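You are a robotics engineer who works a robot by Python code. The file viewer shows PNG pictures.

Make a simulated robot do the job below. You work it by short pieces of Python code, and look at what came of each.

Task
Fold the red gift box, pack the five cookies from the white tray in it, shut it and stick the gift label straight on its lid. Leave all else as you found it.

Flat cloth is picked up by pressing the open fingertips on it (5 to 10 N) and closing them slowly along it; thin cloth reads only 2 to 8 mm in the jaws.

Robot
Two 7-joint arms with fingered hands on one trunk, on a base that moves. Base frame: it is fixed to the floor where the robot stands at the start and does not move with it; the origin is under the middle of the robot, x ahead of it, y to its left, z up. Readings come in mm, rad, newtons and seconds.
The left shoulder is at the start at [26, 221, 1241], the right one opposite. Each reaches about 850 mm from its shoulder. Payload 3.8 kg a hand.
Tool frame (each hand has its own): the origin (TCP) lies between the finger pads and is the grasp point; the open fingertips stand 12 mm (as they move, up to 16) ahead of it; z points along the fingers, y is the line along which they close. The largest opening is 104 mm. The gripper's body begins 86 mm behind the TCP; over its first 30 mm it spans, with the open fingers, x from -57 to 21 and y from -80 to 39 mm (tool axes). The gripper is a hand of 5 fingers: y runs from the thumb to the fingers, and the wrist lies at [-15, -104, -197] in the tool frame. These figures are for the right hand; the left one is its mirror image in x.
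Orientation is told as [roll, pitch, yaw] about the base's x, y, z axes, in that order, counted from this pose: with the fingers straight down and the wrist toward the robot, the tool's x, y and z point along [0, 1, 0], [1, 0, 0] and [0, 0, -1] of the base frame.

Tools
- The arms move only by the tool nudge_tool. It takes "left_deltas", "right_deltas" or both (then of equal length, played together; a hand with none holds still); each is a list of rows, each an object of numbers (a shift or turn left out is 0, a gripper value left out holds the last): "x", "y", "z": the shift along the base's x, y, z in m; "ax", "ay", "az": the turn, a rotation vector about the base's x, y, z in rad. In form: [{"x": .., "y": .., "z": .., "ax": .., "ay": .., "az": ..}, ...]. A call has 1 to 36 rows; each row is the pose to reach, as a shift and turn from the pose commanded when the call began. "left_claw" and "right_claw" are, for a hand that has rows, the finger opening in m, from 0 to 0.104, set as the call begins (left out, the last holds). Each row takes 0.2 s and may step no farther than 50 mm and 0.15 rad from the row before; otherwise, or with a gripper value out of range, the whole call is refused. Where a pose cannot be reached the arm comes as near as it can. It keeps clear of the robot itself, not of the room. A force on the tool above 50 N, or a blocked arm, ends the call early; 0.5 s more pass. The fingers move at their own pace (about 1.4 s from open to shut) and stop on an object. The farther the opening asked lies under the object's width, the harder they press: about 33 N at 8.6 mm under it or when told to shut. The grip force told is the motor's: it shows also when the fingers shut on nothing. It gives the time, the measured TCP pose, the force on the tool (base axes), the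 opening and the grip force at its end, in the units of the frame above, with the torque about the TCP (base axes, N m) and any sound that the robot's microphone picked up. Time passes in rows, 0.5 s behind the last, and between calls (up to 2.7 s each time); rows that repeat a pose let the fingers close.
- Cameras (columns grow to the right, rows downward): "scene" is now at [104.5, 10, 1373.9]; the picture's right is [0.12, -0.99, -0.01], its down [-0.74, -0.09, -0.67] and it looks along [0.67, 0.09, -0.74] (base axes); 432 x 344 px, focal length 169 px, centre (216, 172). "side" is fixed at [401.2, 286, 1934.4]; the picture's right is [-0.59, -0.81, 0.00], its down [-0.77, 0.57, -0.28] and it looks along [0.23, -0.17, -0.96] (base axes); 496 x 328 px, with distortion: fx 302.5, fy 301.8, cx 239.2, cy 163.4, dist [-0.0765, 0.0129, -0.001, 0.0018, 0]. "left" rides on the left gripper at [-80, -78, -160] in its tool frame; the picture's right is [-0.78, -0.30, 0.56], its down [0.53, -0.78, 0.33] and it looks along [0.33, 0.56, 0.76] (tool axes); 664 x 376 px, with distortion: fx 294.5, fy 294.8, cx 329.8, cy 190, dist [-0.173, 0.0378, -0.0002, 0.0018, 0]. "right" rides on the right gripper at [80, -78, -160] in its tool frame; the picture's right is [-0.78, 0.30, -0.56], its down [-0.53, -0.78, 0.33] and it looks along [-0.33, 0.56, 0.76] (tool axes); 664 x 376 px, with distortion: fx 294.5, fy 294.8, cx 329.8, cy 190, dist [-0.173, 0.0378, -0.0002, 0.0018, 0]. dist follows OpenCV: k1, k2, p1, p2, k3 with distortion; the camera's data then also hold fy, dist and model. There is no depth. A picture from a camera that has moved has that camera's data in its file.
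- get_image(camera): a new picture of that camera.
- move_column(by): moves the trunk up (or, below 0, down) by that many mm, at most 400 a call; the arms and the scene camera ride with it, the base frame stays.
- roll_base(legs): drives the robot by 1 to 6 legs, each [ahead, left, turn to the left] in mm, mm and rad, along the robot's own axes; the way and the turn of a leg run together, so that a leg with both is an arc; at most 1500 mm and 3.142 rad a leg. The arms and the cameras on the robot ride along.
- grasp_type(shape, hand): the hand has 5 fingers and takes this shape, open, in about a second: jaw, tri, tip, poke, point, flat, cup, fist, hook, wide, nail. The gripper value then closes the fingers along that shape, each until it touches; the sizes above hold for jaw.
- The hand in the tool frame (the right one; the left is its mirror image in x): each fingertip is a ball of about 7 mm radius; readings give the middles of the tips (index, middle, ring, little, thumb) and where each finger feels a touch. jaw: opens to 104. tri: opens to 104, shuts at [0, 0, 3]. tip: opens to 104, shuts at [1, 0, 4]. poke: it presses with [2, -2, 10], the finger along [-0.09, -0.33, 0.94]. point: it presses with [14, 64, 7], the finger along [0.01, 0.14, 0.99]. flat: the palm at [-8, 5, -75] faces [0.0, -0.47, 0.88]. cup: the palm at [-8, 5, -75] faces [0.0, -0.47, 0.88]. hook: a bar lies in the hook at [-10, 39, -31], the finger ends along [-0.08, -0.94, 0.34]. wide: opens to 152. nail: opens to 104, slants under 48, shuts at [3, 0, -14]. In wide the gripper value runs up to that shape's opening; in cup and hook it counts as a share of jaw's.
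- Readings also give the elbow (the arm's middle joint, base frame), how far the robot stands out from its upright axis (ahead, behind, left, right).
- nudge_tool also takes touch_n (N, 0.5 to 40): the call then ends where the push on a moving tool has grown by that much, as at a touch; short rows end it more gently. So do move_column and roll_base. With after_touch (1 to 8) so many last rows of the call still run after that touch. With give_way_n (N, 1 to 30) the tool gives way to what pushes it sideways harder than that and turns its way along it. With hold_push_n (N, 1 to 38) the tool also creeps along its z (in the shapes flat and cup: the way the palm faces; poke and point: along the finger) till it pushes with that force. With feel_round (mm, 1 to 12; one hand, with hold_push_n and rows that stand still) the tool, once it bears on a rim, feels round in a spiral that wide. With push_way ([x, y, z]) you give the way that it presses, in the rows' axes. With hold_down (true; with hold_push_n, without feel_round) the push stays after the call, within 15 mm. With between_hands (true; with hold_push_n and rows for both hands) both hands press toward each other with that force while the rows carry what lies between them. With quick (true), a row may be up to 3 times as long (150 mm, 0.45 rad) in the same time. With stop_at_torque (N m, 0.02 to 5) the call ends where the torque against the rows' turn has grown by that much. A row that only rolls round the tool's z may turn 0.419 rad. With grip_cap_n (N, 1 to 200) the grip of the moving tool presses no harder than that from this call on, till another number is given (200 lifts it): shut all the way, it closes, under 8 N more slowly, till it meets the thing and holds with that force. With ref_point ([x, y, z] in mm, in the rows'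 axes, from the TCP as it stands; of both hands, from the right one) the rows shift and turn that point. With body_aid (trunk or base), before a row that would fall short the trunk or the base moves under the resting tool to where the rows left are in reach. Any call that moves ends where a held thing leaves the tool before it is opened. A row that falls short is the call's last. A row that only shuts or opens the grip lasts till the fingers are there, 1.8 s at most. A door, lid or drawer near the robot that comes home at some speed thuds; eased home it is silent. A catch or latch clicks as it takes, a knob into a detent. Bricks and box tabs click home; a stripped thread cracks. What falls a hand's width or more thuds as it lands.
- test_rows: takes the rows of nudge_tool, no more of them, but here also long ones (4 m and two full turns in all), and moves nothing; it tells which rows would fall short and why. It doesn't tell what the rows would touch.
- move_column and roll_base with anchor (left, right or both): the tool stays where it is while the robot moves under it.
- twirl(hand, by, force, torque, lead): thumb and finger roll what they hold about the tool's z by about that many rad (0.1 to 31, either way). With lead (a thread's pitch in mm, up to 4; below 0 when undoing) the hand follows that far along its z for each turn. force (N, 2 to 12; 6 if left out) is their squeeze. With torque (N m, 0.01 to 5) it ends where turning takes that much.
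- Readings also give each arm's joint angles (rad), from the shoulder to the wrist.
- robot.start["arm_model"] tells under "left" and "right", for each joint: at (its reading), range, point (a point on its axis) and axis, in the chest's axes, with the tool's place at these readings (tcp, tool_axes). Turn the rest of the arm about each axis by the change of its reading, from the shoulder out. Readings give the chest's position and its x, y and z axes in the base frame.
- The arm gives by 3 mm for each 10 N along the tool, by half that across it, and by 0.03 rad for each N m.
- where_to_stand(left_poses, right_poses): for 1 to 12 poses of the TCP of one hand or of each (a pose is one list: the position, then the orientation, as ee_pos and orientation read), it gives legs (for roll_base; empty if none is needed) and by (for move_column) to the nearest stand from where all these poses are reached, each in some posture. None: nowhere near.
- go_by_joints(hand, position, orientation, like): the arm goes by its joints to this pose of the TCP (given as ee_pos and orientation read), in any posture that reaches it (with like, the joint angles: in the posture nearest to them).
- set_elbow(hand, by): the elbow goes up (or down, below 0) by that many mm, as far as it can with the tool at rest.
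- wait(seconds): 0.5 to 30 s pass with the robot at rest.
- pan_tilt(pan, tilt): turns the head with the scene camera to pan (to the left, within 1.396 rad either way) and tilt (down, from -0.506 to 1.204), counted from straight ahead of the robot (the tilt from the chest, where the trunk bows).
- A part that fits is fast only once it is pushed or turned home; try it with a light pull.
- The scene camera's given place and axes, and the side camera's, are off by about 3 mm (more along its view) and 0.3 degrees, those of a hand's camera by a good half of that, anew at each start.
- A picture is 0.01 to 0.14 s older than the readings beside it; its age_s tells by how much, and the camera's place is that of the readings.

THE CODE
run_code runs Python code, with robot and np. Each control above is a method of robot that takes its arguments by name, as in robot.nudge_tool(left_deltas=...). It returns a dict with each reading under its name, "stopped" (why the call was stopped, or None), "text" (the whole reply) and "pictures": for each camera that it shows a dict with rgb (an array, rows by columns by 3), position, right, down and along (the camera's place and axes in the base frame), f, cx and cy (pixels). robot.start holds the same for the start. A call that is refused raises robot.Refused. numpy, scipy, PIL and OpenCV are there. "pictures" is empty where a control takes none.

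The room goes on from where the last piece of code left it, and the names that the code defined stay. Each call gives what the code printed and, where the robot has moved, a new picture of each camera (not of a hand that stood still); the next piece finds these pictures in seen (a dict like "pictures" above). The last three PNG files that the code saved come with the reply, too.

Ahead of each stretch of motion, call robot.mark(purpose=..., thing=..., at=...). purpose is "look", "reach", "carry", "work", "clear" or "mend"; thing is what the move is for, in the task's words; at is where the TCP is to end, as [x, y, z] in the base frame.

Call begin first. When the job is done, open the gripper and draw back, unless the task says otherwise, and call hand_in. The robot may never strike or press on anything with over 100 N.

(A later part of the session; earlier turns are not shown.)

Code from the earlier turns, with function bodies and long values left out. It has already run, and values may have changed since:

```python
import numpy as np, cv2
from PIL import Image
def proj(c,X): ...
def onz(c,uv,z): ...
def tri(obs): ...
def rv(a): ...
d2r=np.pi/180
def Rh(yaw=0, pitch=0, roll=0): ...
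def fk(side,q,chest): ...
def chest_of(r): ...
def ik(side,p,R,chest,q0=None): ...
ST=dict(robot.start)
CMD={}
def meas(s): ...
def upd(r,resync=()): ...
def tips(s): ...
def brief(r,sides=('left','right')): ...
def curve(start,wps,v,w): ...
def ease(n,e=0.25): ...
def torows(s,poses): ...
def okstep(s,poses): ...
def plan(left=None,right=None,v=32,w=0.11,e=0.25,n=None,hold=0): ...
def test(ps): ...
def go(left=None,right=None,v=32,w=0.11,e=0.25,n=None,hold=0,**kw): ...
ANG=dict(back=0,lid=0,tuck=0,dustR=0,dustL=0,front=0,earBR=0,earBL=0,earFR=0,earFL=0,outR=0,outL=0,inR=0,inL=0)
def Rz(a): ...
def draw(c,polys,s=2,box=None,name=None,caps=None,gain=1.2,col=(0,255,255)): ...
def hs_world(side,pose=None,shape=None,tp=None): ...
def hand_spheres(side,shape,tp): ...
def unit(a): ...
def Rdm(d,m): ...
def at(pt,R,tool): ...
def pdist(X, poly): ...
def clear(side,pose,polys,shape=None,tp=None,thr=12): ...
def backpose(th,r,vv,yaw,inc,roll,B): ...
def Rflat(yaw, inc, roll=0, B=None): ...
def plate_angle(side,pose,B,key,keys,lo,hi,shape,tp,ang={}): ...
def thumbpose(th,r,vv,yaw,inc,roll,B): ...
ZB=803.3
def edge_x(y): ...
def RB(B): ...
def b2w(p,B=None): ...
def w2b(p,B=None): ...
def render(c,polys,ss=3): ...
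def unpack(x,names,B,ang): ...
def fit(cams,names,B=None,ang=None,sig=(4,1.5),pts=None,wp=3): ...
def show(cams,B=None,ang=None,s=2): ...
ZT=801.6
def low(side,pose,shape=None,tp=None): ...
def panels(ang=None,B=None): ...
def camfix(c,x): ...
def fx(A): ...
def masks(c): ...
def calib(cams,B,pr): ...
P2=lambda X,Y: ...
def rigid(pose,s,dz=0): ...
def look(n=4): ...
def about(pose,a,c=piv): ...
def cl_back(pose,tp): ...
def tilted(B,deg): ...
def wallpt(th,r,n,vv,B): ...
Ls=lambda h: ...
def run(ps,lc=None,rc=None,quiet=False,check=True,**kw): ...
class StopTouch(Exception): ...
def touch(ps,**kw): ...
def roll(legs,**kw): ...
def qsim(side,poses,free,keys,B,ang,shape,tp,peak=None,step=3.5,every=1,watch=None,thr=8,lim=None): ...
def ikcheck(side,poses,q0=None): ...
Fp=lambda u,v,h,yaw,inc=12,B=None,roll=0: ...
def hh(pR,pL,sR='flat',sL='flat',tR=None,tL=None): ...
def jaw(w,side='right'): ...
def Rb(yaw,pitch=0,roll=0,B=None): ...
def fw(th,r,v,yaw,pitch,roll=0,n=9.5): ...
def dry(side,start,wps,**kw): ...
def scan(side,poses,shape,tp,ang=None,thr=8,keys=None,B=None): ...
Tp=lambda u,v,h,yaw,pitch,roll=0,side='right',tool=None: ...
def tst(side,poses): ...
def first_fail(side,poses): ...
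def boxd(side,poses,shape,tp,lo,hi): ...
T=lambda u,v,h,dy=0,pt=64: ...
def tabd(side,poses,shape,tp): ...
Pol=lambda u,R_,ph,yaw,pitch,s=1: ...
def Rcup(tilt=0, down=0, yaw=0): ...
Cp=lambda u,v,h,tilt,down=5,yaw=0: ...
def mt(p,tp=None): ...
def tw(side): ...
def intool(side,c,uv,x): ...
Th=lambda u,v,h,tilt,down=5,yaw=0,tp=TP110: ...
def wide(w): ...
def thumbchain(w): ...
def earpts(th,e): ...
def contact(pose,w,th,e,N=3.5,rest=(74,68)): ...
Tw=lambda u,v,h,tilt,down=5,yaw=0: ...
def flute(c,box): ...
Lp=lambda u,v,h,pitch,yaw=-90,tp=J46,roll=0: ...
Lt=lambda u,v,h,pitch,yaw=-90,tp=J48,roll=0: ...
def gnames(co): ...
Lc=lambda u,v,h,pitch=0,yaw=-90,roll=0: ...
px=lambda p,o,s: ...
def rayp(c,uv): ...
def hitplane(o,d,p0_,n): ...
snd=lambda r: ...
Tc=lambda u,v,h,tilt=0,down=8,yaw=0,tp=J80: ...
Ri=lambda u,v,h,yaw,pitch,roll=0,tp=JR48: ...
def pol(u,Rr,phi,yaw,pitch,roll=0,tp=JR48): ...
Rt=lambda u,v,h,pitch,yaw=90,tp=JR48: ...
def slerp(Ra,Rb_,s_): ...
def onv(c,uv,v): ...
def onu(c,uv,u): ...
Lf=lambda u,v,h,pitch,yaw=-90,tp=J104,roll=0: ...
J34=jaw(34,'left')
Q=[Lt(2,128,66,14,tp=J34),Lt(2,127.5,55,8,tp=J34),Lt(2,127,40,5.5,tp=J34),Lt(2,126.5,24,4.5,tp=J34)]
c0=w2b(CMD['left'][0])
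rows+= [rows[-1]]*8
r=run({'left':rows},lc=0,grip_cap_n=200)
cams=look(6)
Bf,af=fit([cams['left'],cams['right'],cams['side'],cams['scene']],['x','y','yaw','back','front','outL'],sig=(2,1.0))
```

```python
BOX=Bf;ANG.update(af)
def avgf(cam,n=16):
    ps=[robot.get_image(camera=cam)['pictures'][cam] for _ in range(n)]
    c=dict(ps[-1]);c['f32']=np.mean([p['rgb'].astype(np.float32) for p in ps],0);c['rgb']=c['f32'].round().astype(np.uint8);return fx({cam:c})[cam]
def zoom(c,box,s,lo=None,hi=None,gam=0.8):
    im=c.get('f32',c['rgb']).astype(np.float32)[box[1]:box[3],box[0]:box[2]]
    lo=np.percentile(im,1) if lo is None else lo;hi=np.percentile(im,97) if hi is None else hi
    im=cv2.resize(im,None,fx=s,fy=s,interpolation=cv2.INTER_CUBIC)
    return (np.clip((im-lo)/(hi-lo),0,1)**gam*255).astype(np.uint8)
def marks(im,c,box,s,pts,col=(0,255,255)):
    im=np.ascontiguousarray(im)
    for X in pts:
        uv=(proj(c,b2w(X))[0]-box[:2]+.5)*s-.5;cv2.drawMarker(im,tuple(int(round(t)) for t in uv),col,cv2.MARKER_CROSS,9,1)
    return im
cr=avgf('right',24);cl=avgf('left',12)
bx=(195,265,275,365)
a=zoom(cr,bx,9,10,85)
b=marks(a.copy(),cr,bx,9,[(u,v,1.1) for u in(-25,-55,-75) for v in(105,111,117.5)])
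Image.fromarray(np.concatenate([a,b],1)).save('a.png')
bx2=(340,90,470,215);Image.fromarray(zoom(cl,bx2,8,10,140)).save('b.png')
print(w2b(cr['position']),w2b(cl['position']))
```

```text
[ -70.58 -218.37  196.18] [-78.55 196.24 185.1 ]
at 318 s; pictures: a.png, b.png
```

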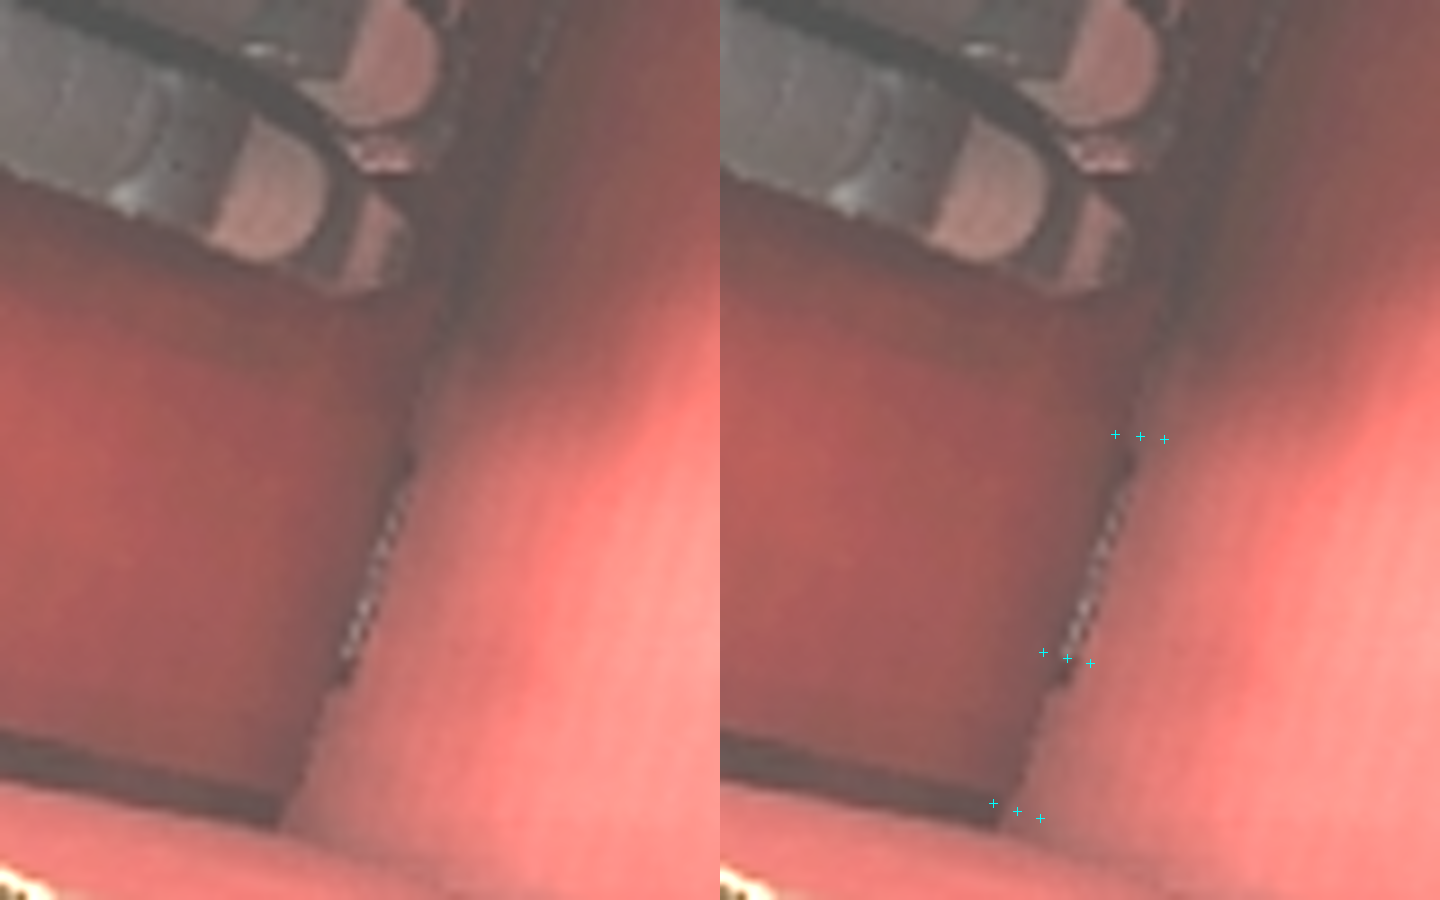

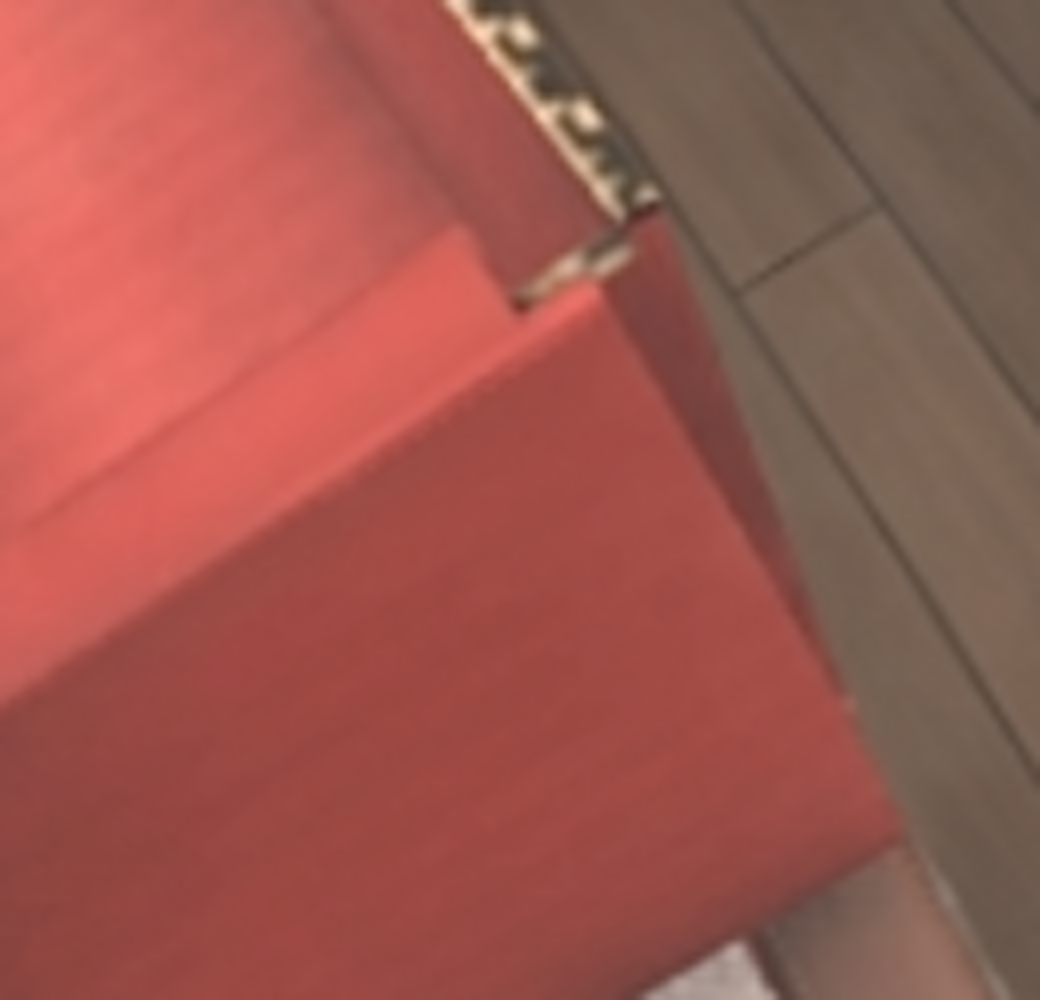

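```python
print([k for k in r.keys()]);
p,R=meas('left');print(w2b(p),w2b(CMD['left'][0]))
c0=w2b(CMD['left'][0])
rows=[Lc(c0[0],c0[1]+(115.5-c0[1])*s,c0[2],0,-90) for s in (0.3,0.6,0.85,1)]
rows+=[rows[-1]]*8
robot.mark(purpose='work',thing='red gift box (press the left tabs home)',at=(rows[-1][0]-[0,0,6]).round().tolist())
r=run({'left':rows},lc=0,grip_cap_n=16,hold_push_n=26);print(snd(r))
print(tw('left'),mt(meas('left'),ST['left_fingertips']),ST['left_fingertips'],ST['right_ft_force'],tw('right'))
cr=avgf('right',16);cl=avgf('left',8)
a=zoom(cr,bx,9,10,85)
b=marks(a.copy(),cr,bx,9,[(u,v,1.1) for u in(-25,-55,-75) for v in(105,111,117.5)])
Image.fromarray(np.concatenate([a,b],1)).save('a.png')
Image.fromarray(zoom(cl,bx2,8,10,140)).save('b.png')
```

```text
['stopped', 'text', 'clock', 'left_ee_pos', 'left_orientation', 'left_ft_force', 'left_mean force', 'left_moment', 'left_grip_width', 'left_grasp_force', 'left_shape', 'left_fingertips', 'left_touch', 'left_joint angles', 'left_elbow', 'right_ee_pos', 'right_orientation', 'right_ft_force', 'right_mean force', 'right_moment', 'right_grip_width', 'right_grasp_force', 'right_shape', 'right_fingertips', 'right_touch', 'right_joint angles', 'right_elbow', "left joints allow a turn about the tool's z of", 'trunk travel left (down, up)', 'robot x, y, heading', 'stands out', 'chest position', 'chest axes', 'head pan, tilt', 'pictures']
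[  1.52 117.89  26.  ] [  1.59 119.39  27.  ]
t 321.1 stopped: None
  left pos [546.7 488.4 813.1] rpy [0.004, -0.01, -1.475] F [-2.6, 2.5, 25.9] M [-0.12, 0.16, 0.0] w 12.9 g 15.8 cmd-meas [0. 0. 0.]
   | left_mean force: [-2.18, 1.31, 20.94]
   | left_touch: [[-8.9, 7.6, 7.7], [10.5, 5.4, 2.0], -, [42.8, 4.4, -12.0], [-0.4, -4.9, 1.4]]
   | right_mean force: [2.84, -1.69, 3.42]
   | right_touch: [[13.7, 60.2, -50.8], -, -, -, [-8.8, -51.9, -42.0]]
   | left joints allow a turn about the tool's z of: [2.443, -2.967]
[]
[[-4.5, 107.2, 2.1], [14.9, 109.5, 7.9], None, [47.1, 110.8, 22.0], [3.9, 119.8, 8.3]] [[ -2.4 106.    8.3]
 [ 15.5 104.3   7.7]
 [ 31.5 104.3  10.9]
 [ 47.5 104.   22.1]
 [  3.7 124.4   8.9]] [[-6.8, 8.9, 1.6], [11.1, 10.6, 2.3], [27.1, 10.7, -0.9], [43.1, 11.2, -12.0], [-0.6, -9.5, 0.8]] [2.9, -1.5, 3.7] [[62.6, -136.3, 94.7], None, None, None, [-50.7, -126.5, 79.6]]
at 321 s; pictures: scene, left, side, a.png, b.png
```

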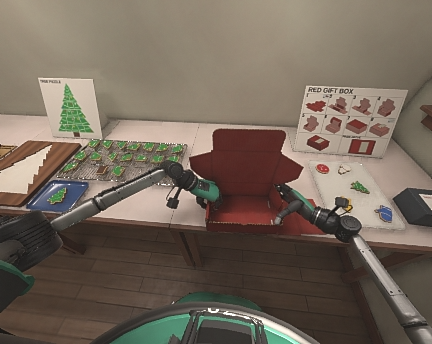

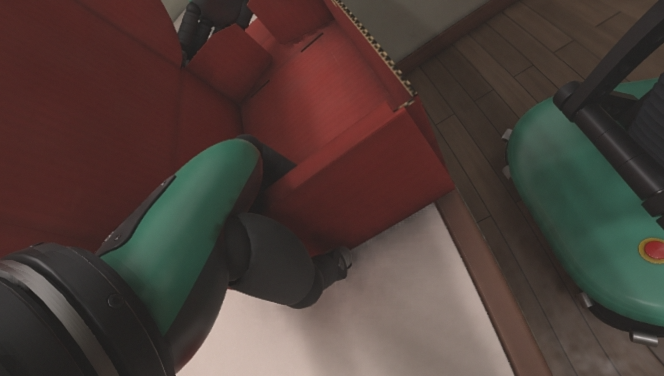

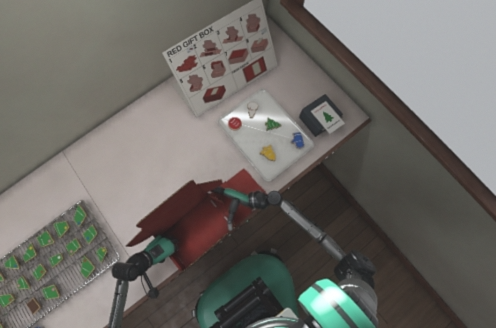

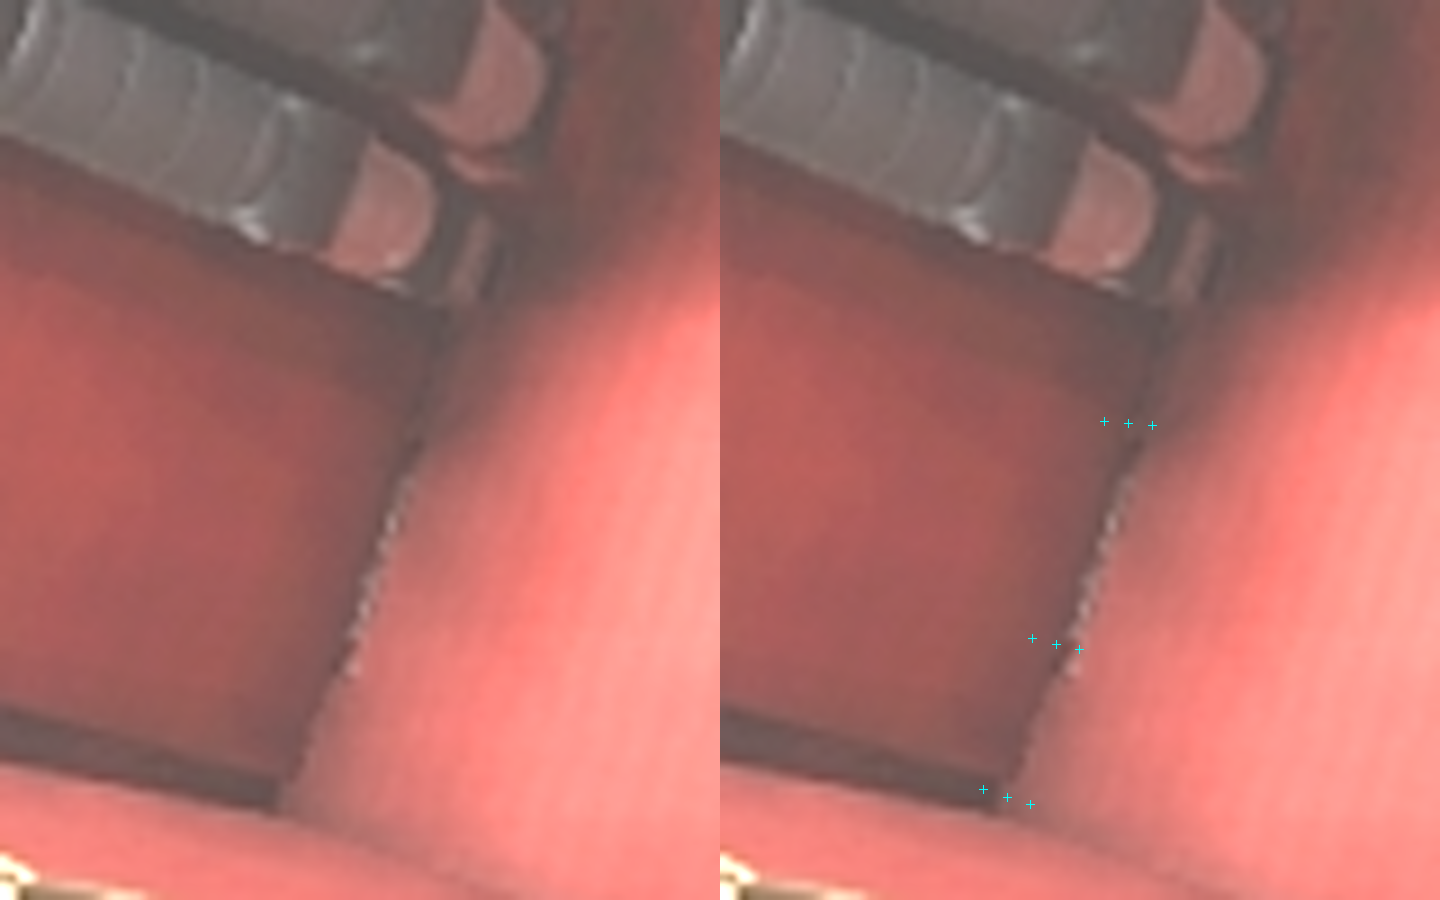

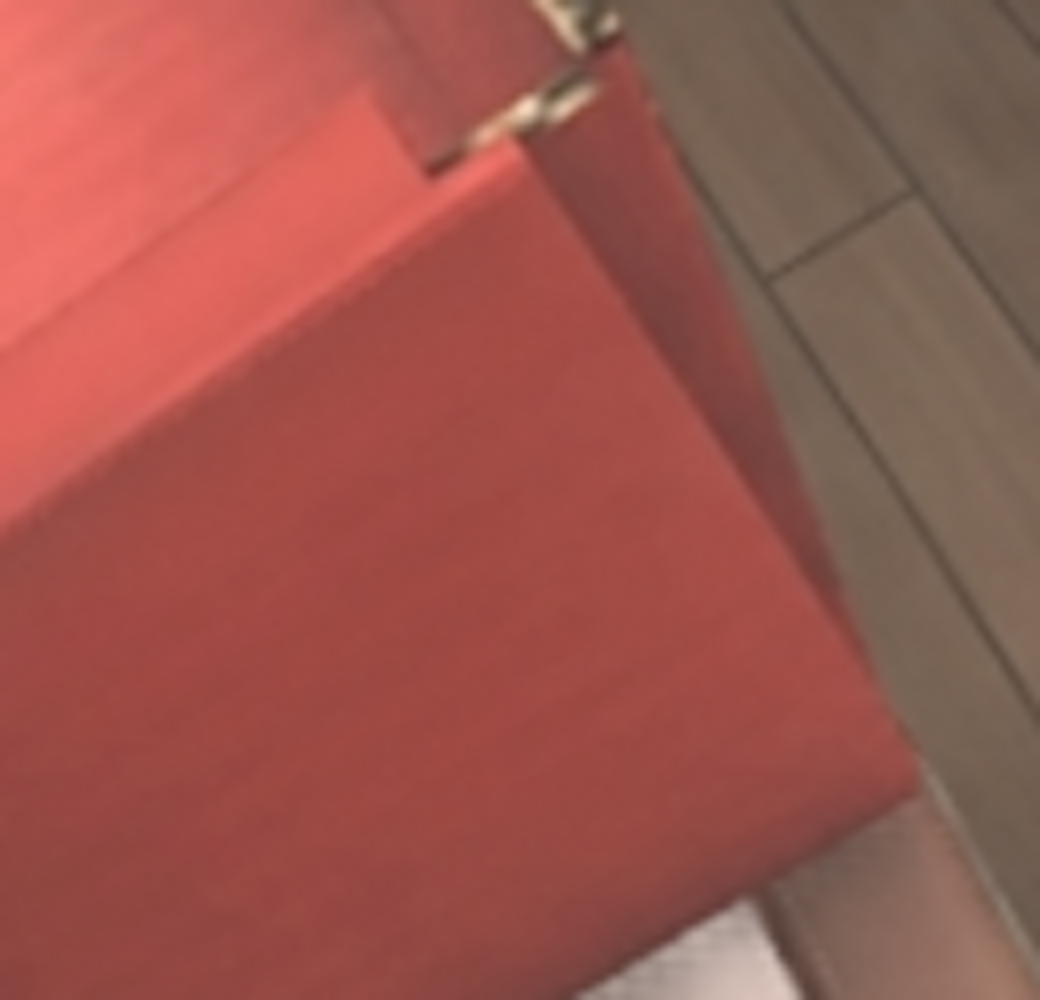

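```python
cams=look(6)
Bf,af=fit([cams['left'],cams['right'],cams['side'],cams['scene']],['x','y','yaw','back','lid','dustR'],ang={'front':83},sig=(2,1.0))
cl=avgf('left',12);cr=avgf('right',16)
pl=panels({**af,'outL':90,'inL':180},Bf)
Image.fromarray(draw(cl,pl,4,box=(150,0,480,300),gain=2.2)).save('a.png')
Image.fromarray(np.concatenate([draw(cr,pl,5,box=(145,195,295,370),gain=3.5),draw(cr,{},5,box=(145,195,295,370),gain=3.5)],1)).save('b.png')
Image.fromarray(draw(cr,pl,2,gain=2)).save('c.png')
```

```text
{'x': 552.9, 'y': 373.0, 'yaw': 3.5, 'back': 94.7, 'lid': -6.7, 'dustR': 17.4}
at 321 s; pictures: a.png, b.png, c.png
```

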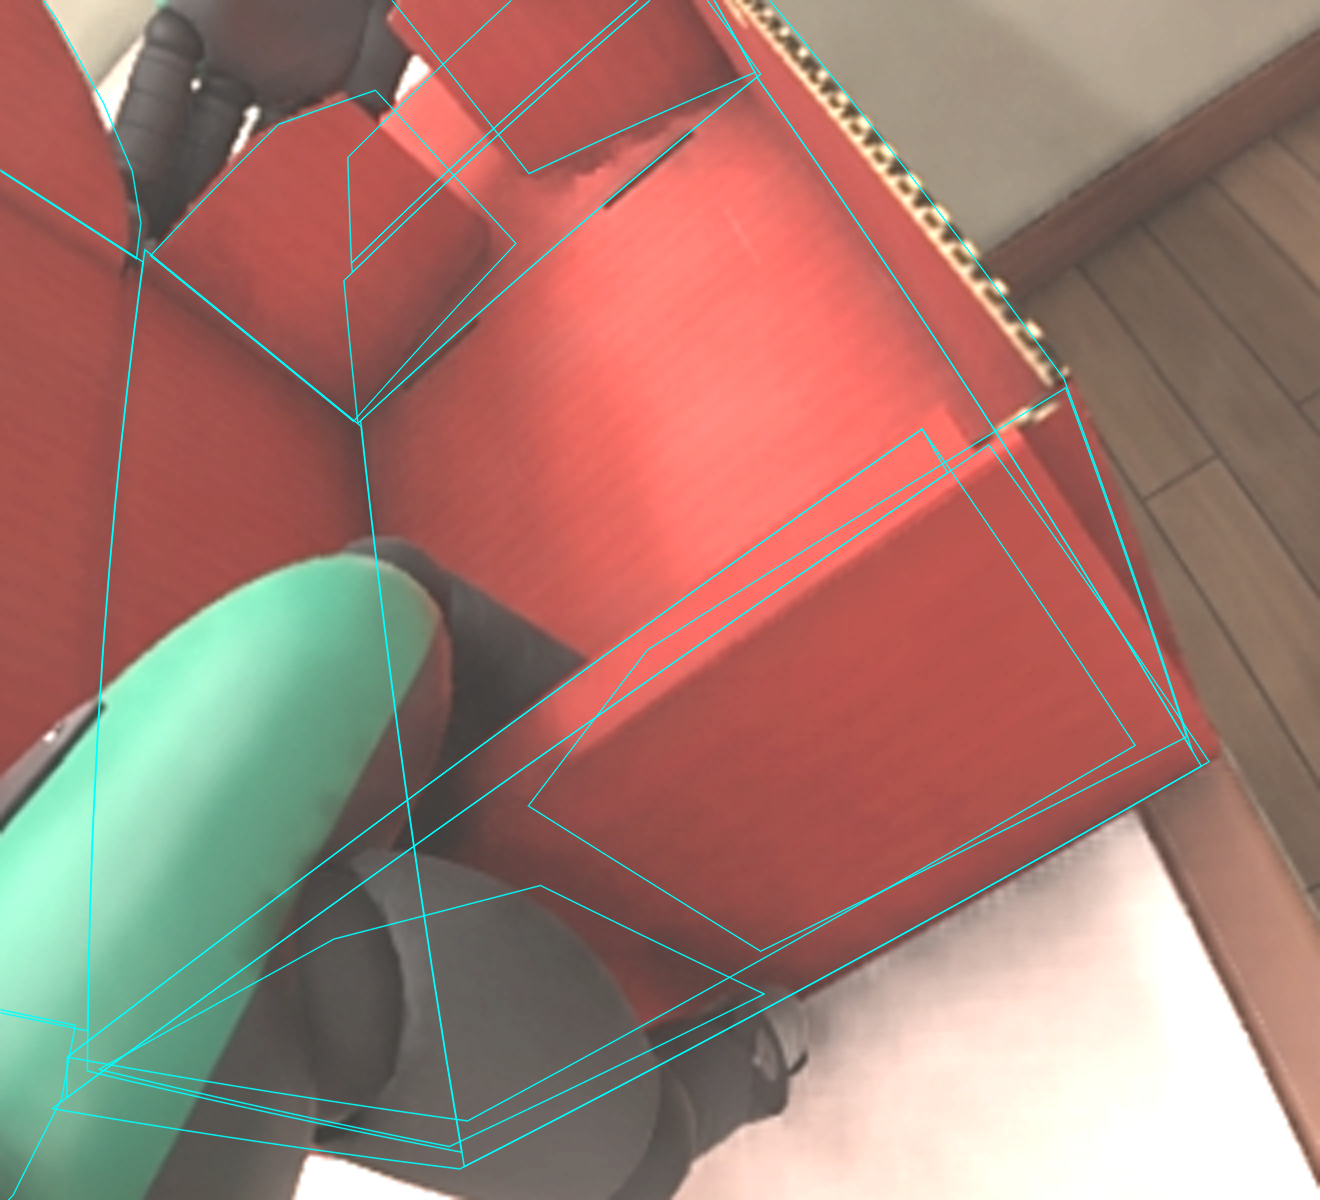

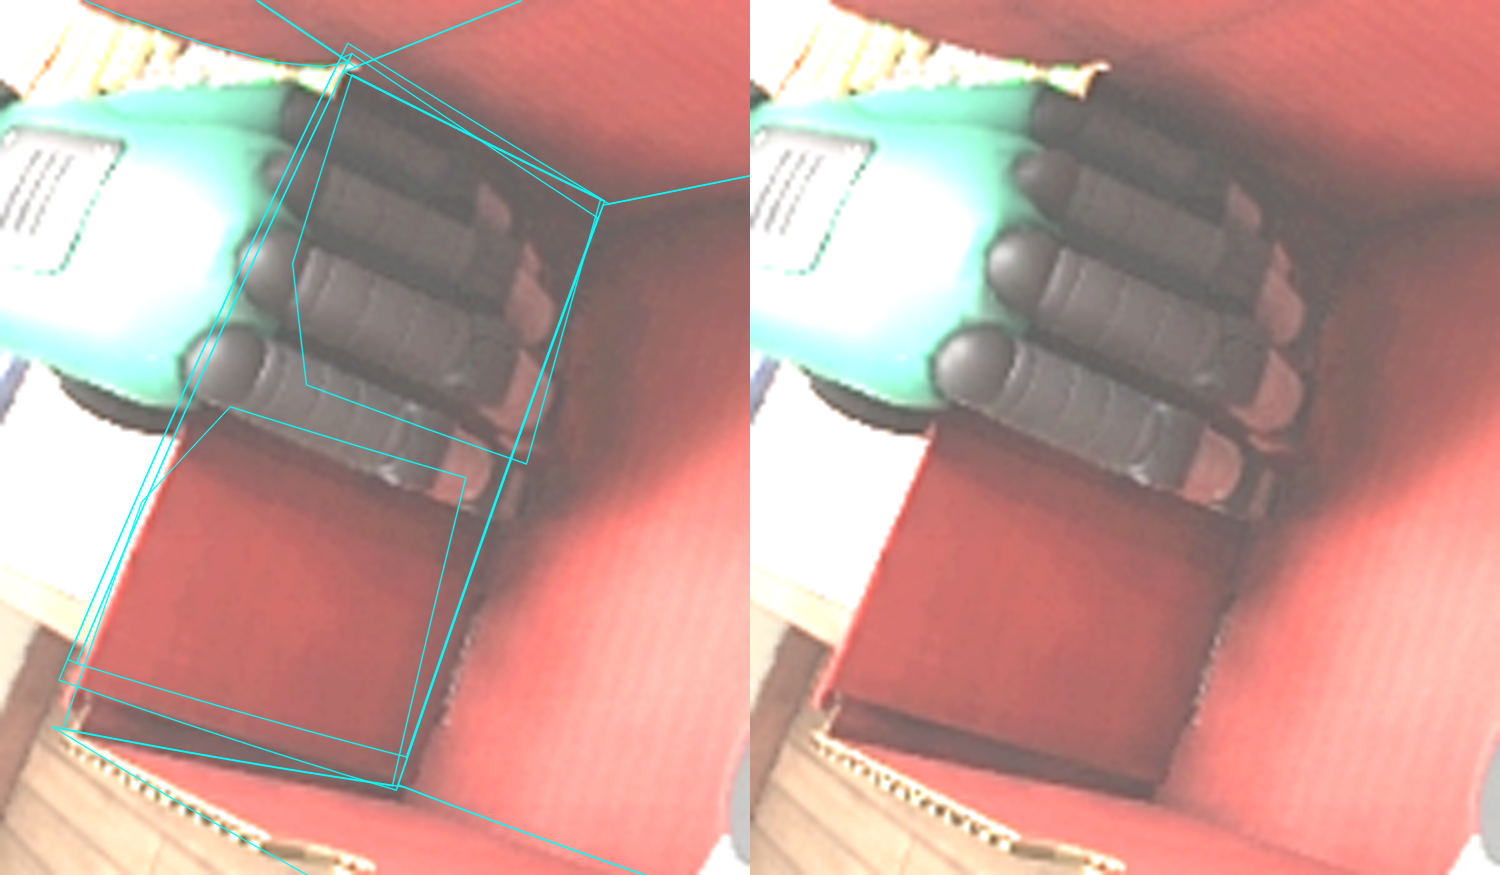

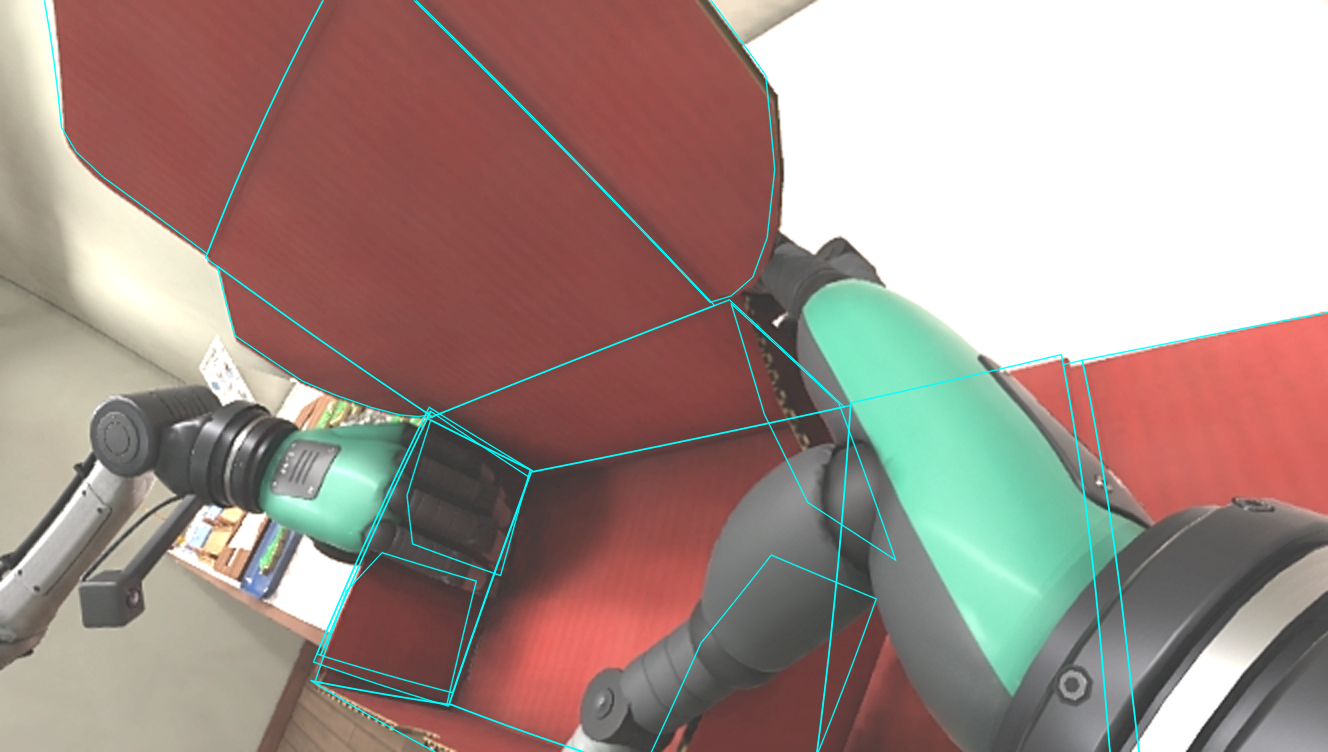

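```python
oL=(150,0);oR=(145,195)
Pq={'inner top':((945,405),(86,692)),'bridge/outer':((972,447),(77,697)),'outer top':((1018,430),(68,708)),'front top':((1064,378),(64,735))}
BOX={'c':np.array([552.9,373.0,803.3]),'yaw':4.0*d2r}
for k,(a,b) in Pq.items():
    X,e=tri([(cl,px(a,oL,4)),(cr,px(b,oR,5))]);print(k,w2b(X),e)
print('base corner',w2b(onz(cl,[px((1220,753),oL,4)],ZT+0.5)),w2b(onz(cl,[px((810,998),oL,4)],ZT+0.5)))
print('slots R',w2b(onz(cl,[px(p,oL,4) for p in[(603,207),(693,130),(478,320),(385,402)]],ZB+1.1)))
print('inner bottom edge on floor plane',w2b(onz(cr,[px(p,oR,5) for p in[(412,782),(428,740),(490,560)]],ZB+1.1)))
print('tab',w2b(onz(cr,[px(p,oR,5) for p in[(445,725),(480,615)]],ZB+1.1)))
print('touch',tw('left'))
print('right flap step',w2b(onz(cr,[px(p,(0,0),2) for p in[(1010,370),(1067,358),(1072,364),(1320,314)]],ZB+1.1)))
print(mt(meas('right'),ST['right_fingertips']),tw('right'))
```

```text
inner top [-77.22 107.88  82.06] [array([ 1.7, -1.3]), array([ 0.3, -0.8])]
bridge/outer [-78.08 113.92  81.42] [array([ 3.6, -2.6]), array([ 0.6, -1.6])]
outer top [-81.66 115.7   81.66] [array([ 1.7, -1.3]), array([ 0.4, -0.7])]
front top [-87.35 113.13  81.13] [array([ 0.5, -0.4]), array([ 0.1, -0.2])]
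base corner [[-79.95 117.31  -1.2 ]] [[ -3.45 119.07  -1.2 ]]
slots R [[ -24.05 -114.49    1.1 ]
 [ -56.67 -114.81    1.1 ]
 [  24.98 -113.12    1.1 ]
 [  64.7  -114.41    1.1 ]]
inner bottom edge on floor plane [[-74.95 110.44   1.1 ]
 [-64.92 109.54   1.1 ]
 [-20.94 108.98   1.1 ]]
tab [[-60.62 104.32   1.1 ]
 [-34.32 105.08   1.1 ]]
touch [[-6.8, 107.6, 2.1], [12.5, 110.4, 7.9], None, [44.7, 112.4, 22.0], [1.3, 120.4, 8.3]]
right flap step [[  75.01 -184.71    1.1 ]
 [  74.28 -204.95    1.1 ]
 [  71.25 -206.18    1.1 ]
 [  68.32 -276.71    1.1 ]]
[[  87.8 -102.8   75.8]
 [  87.  -104.6   60.5]
 [  86.1 -112.6   45.4]
 [  77.4 -134.9   33.6]
 [ -79.8  -99.    86.5]] [[65.6, -134.3, 94.7], None, None, None, [-47.9, -127.0, 79.6]]
at 321 s; pictures: none, as the robot has not moved
```

```python
p,R=CMD['left']
r=run({'left':[(p+[0,0,1.0],R)]*6},lc=0,grip_cap_n=200);print(snd(r))
print(tw('left'),mt(meas('left'),ST['left_fingertips']),ST['left_fingertips'],ST['right_ft_force'],tw('right'))
cr2=avgf('right',16)
a=zoom(cr,bx,9,10,85);b=zoom(cr2,bx,9,10,85)
Image.fromarray(np.concatenate([a,b],1)).save('a.png')
```

```text
t 322.6 stopped: None
  left pos [544.1 487.  812.6] rpy [0.002, -0.009, -1.479] F [-4.7, 3.0, 24.6] M [-0.08, 0.13, -0.13] w 9.9 g 32.9 cmd-meas [2.6 1.4 1.5]
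   | left_mean force: [-5.16, 2.52, 24.69]
   | left_touch: [[-4.5, 5.3, 5.6], [9.6, 4.9, 1.6], [26.4, 5.1, -0.7], [43.2, 5.5, -11.7], [1.0, -5.8, 1.6]]
   | right_mean force: [3.41, -1.53, 3.38]
   | right_touch: [[14.1, 58.0, -51.0], -, -, -, [-10.2, -52.2, -42.7]]
   | left joints allow a turn about the tool's z of: [2.443, -2.967]
[]
[[-5.2, 108.9, 3.7], [8.9, 109.6, 7.8], [25.7, 109.8, 10.1], [42.5, 109.9, 21.1], [0.0, 120.1, 7.6]] [[ -4.3 105.4   6.7]
 [  9.1 105.5   7.6]
 [ 26.4 104.7  10.6]
 [ 42.7 105.5  21.4]
 [  0.6 123.3   7.5]] [[-3.7, 8.8, 2.7], [9.7, 9.0, 1.8], [27.0, 10.2, -1.2], [43.3, 9.9, -11.9], [1.6, -8.9, 1.7]] [2.8, -1.9, 2.3] [[63.2, -134.4, 95.5], None, None, None, [-48.5, -128.1, 78.8]]
at 323 s; pictures: scene, side, a.png
```

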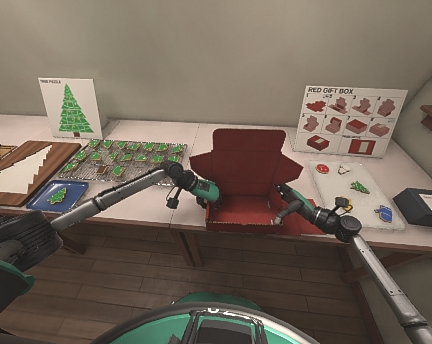

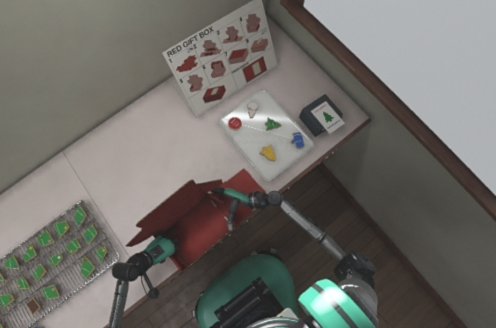

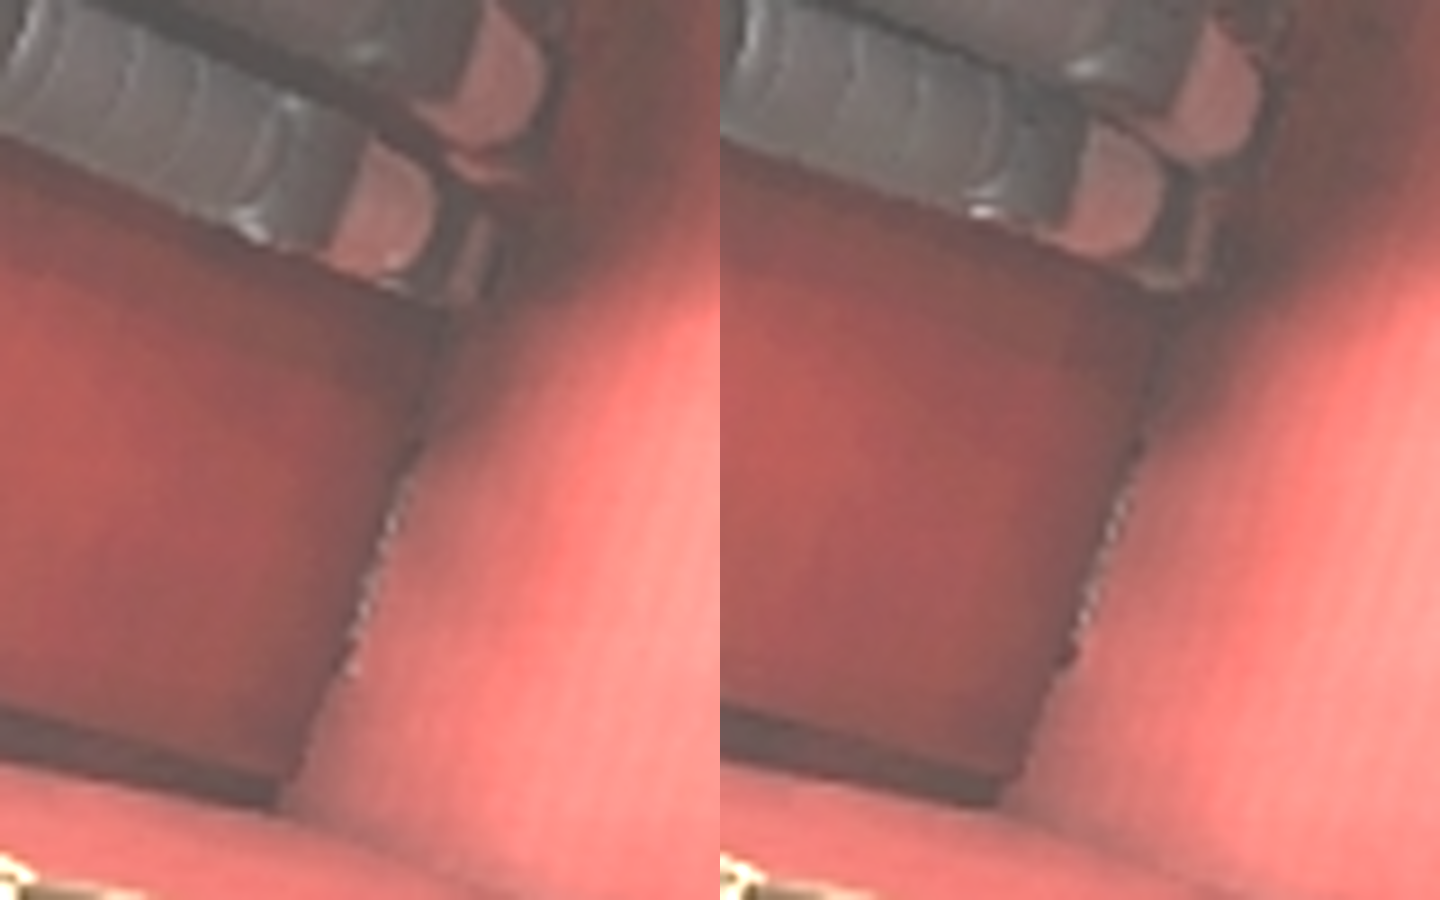

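```python
p,R=CMD['left']
r=run({'left':[(p+[0,0,z],R) for z in(5,9,14,20,25,27)]},lc=24);print(snd(r))
CMD['left']=meas('left')
print(tw('left'),mt(meas('left'),ST['left_fingertips']),ST['right_ft_force'],tw('right'))
cr2=avgf('right',12);cl2=avgf('left',6)
a=zoom(cr,(145,195,295,370),5,10,110);b=zoom(cr2,(145,195,295,370),5,10,110)
Image.fromarray(np.concatenate([a,b],1)).save('a.png')
Image.fromarray(zoom(cl2,(150,0,480,300),4,10,140)).save('b.png')
```

```text
t 324.3 stopped: None
  left pos [544.5 489.1 829.6] rpy [0.0, 0.001, -1.475] F [0.0, -0.3, -0.2] M [-0.01, -0.03, 0.01] w 24.5 g 0.0 cmd-meas [ 2.2 -0.7 11.5]
   | right_touch: [[16.0, 60.0, -51.0], -, -, -, [-10.4, -52.5, -42.1]]
   | left joints allow a turn about the tool's z of: [2.618, -2.793]
[]
[[-4.6, 111.0, 20.7], [9.4, 111.8, 24.7], [26.2, 112.0, 27.0], [43.0, 112.0, 38.0], [0.6, 122.2, 24.7]] [[ -6.1  96.2  22. ]
 [ 11.5  97.5  22.6]
 [ 27.9  97.7  26. ]
 [ 43.3  95.6  39. ]
 [ -0.5 135.7  23.3]] [2.3, 0.7, 5.9] [[65.5, -133.7, 97.6], None, None, None, [-48.6, -127.7, 78.0]]
at 324 s; pictures: scene, left, side, a.png, b.png
```

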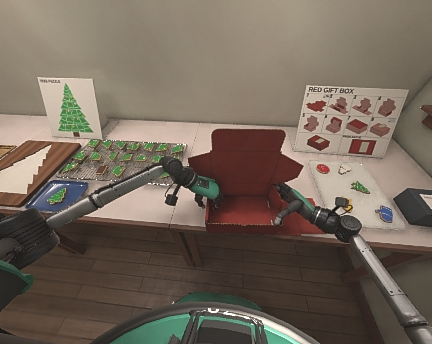

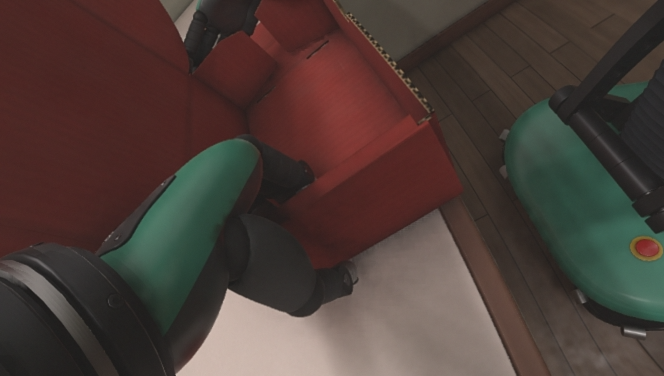

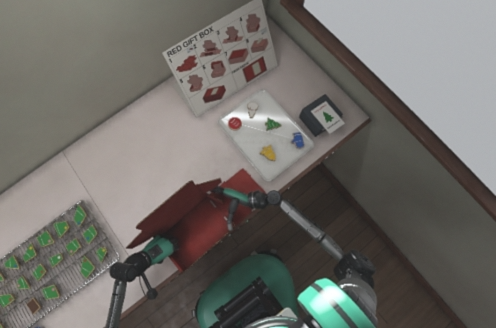

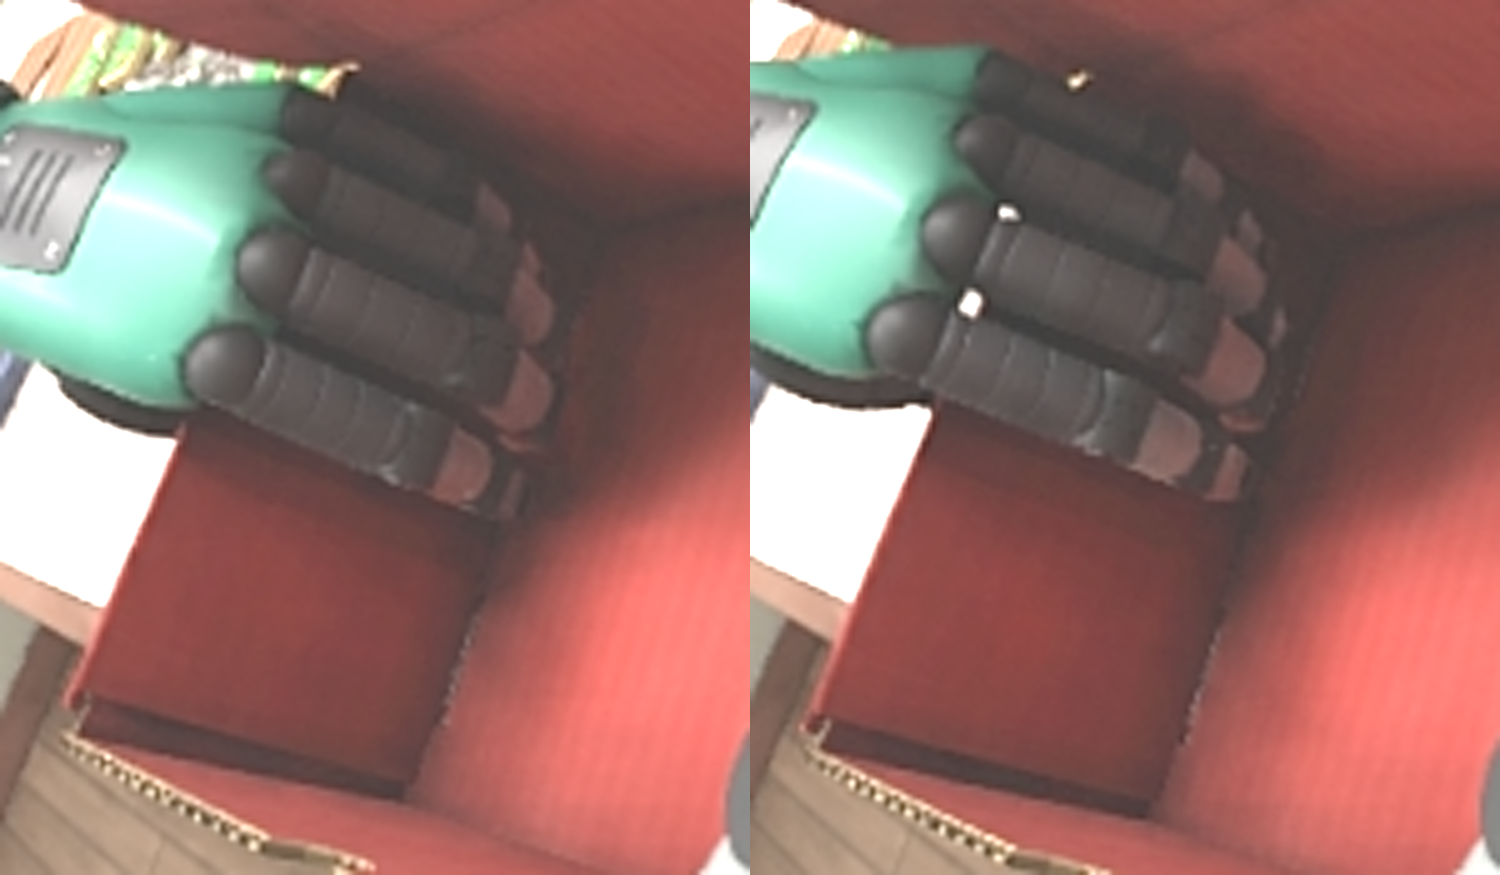

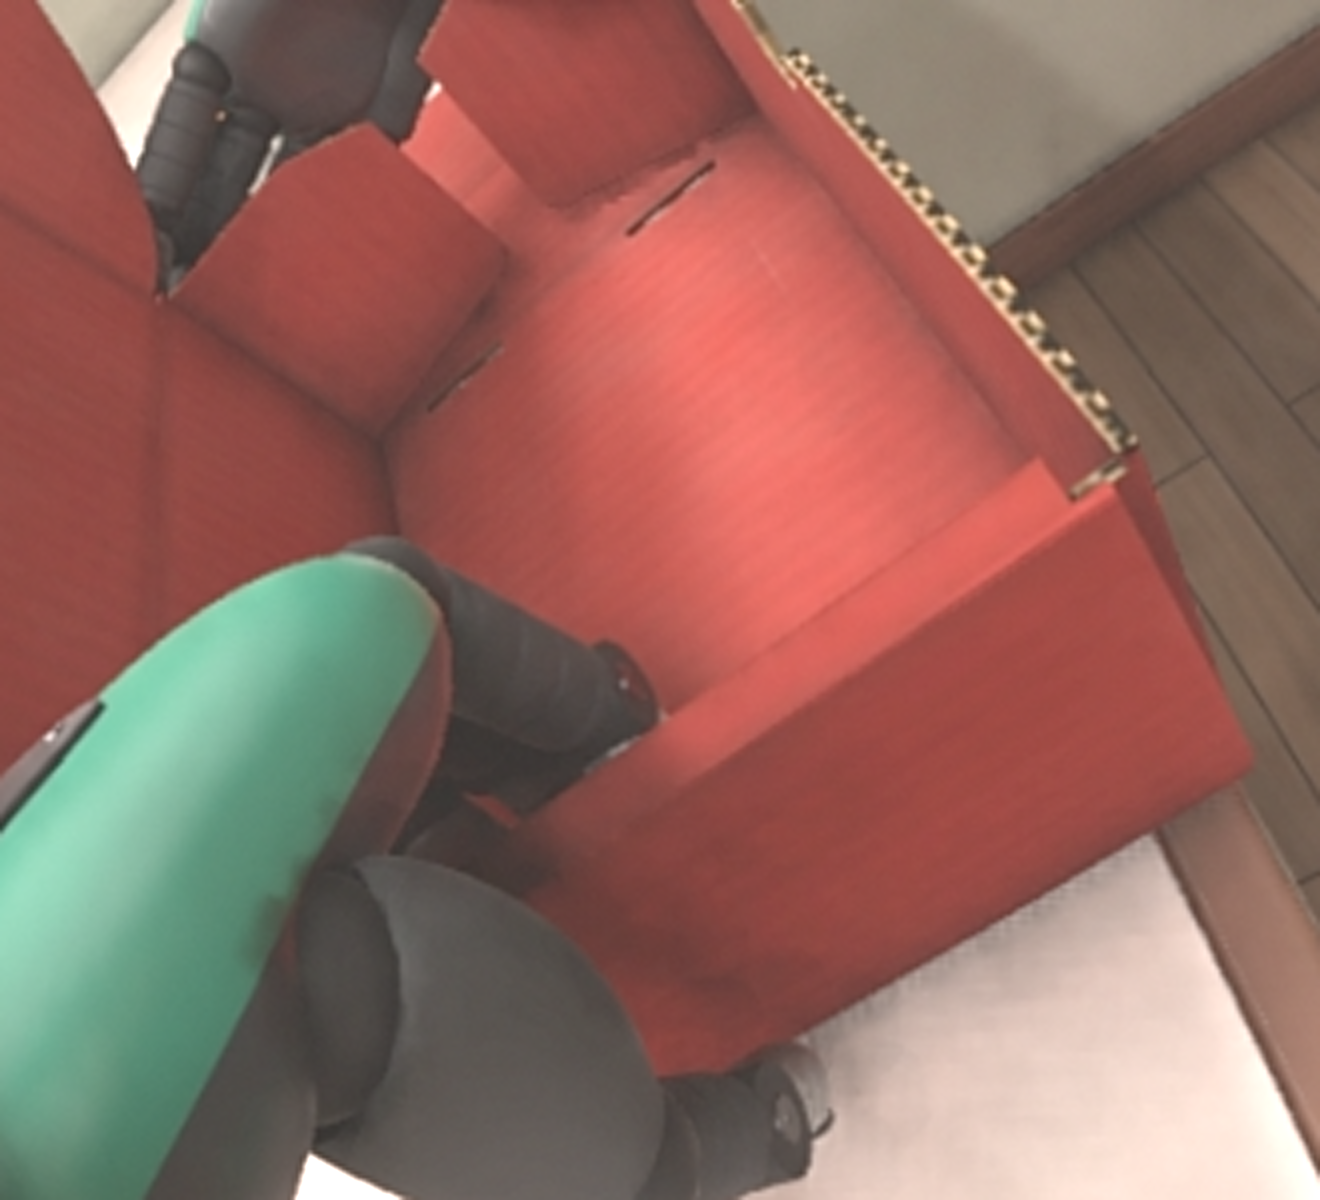

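```python
for k,(a,b) in {'inner top':((1042,460),(76,712)),'outer top':((1115,487),(58,725)),'front top':((1132,445),(58,755))}.items():
    X,e=tri([(cl2,px(a,oL,4)),(cr2,px(b,oR,5))]);print(k,w2b(X),e)
print('base corner',w2b(onz(cl2,[px((1251,770),oL,4),px((810,1030),oL,4)],ZT+0.5)))
def onh(c,uv,h): return w2b(onz(c,uv,ZB+h))
print('inner edge',onh(cl2,[px(p,oL,4) for p in[(1042,460),(860,587),(665,720)]],82))
print('outer edge',onh(cl2,[px(p,oL,4) for p in[(1115,487),(900,637),(690,785)]],82))
print(w2b(CMD['left'][0]),ST['left_fingertips'])
```

```text
inner top [-82.8  107.63  82.31] [array([ 0.2, -0.2]), array([ 0.1, -0.1])]
outer top [-87.13 115.91  81.99] [array([-0.4,  0.3]), array([-0.1,  0.2])]
front top [-91.76 111.68  80.92] [array([ 0.7, -0.6]), array([ 0.2, -0.4])]
base corner [[-84.32 116.92  -1.2 ]
 [  4.64 119.09  -1.2 ]]
inner edge [[-82.68 107.39  82.  ]
 [-58.11 107.75  82.  ]
 [-29.1  107.62  82.  ]]
outer edge [[-87.34 115.89  82.  ]
 [-59.69 116.76  82.  ]
 [-29.58 117.85  82.  ]]
[ -0.28 116.4   26.3 ] [[-6.3, 20.1, 4.3], [11.3, 19.2, 3.7], [27.7, 19.4, 0.3], [43.0, 21.9, -12.7], [0.3, -19.3, 3.0]]
at 324 s; pictures: none, as the robot has not moved
```

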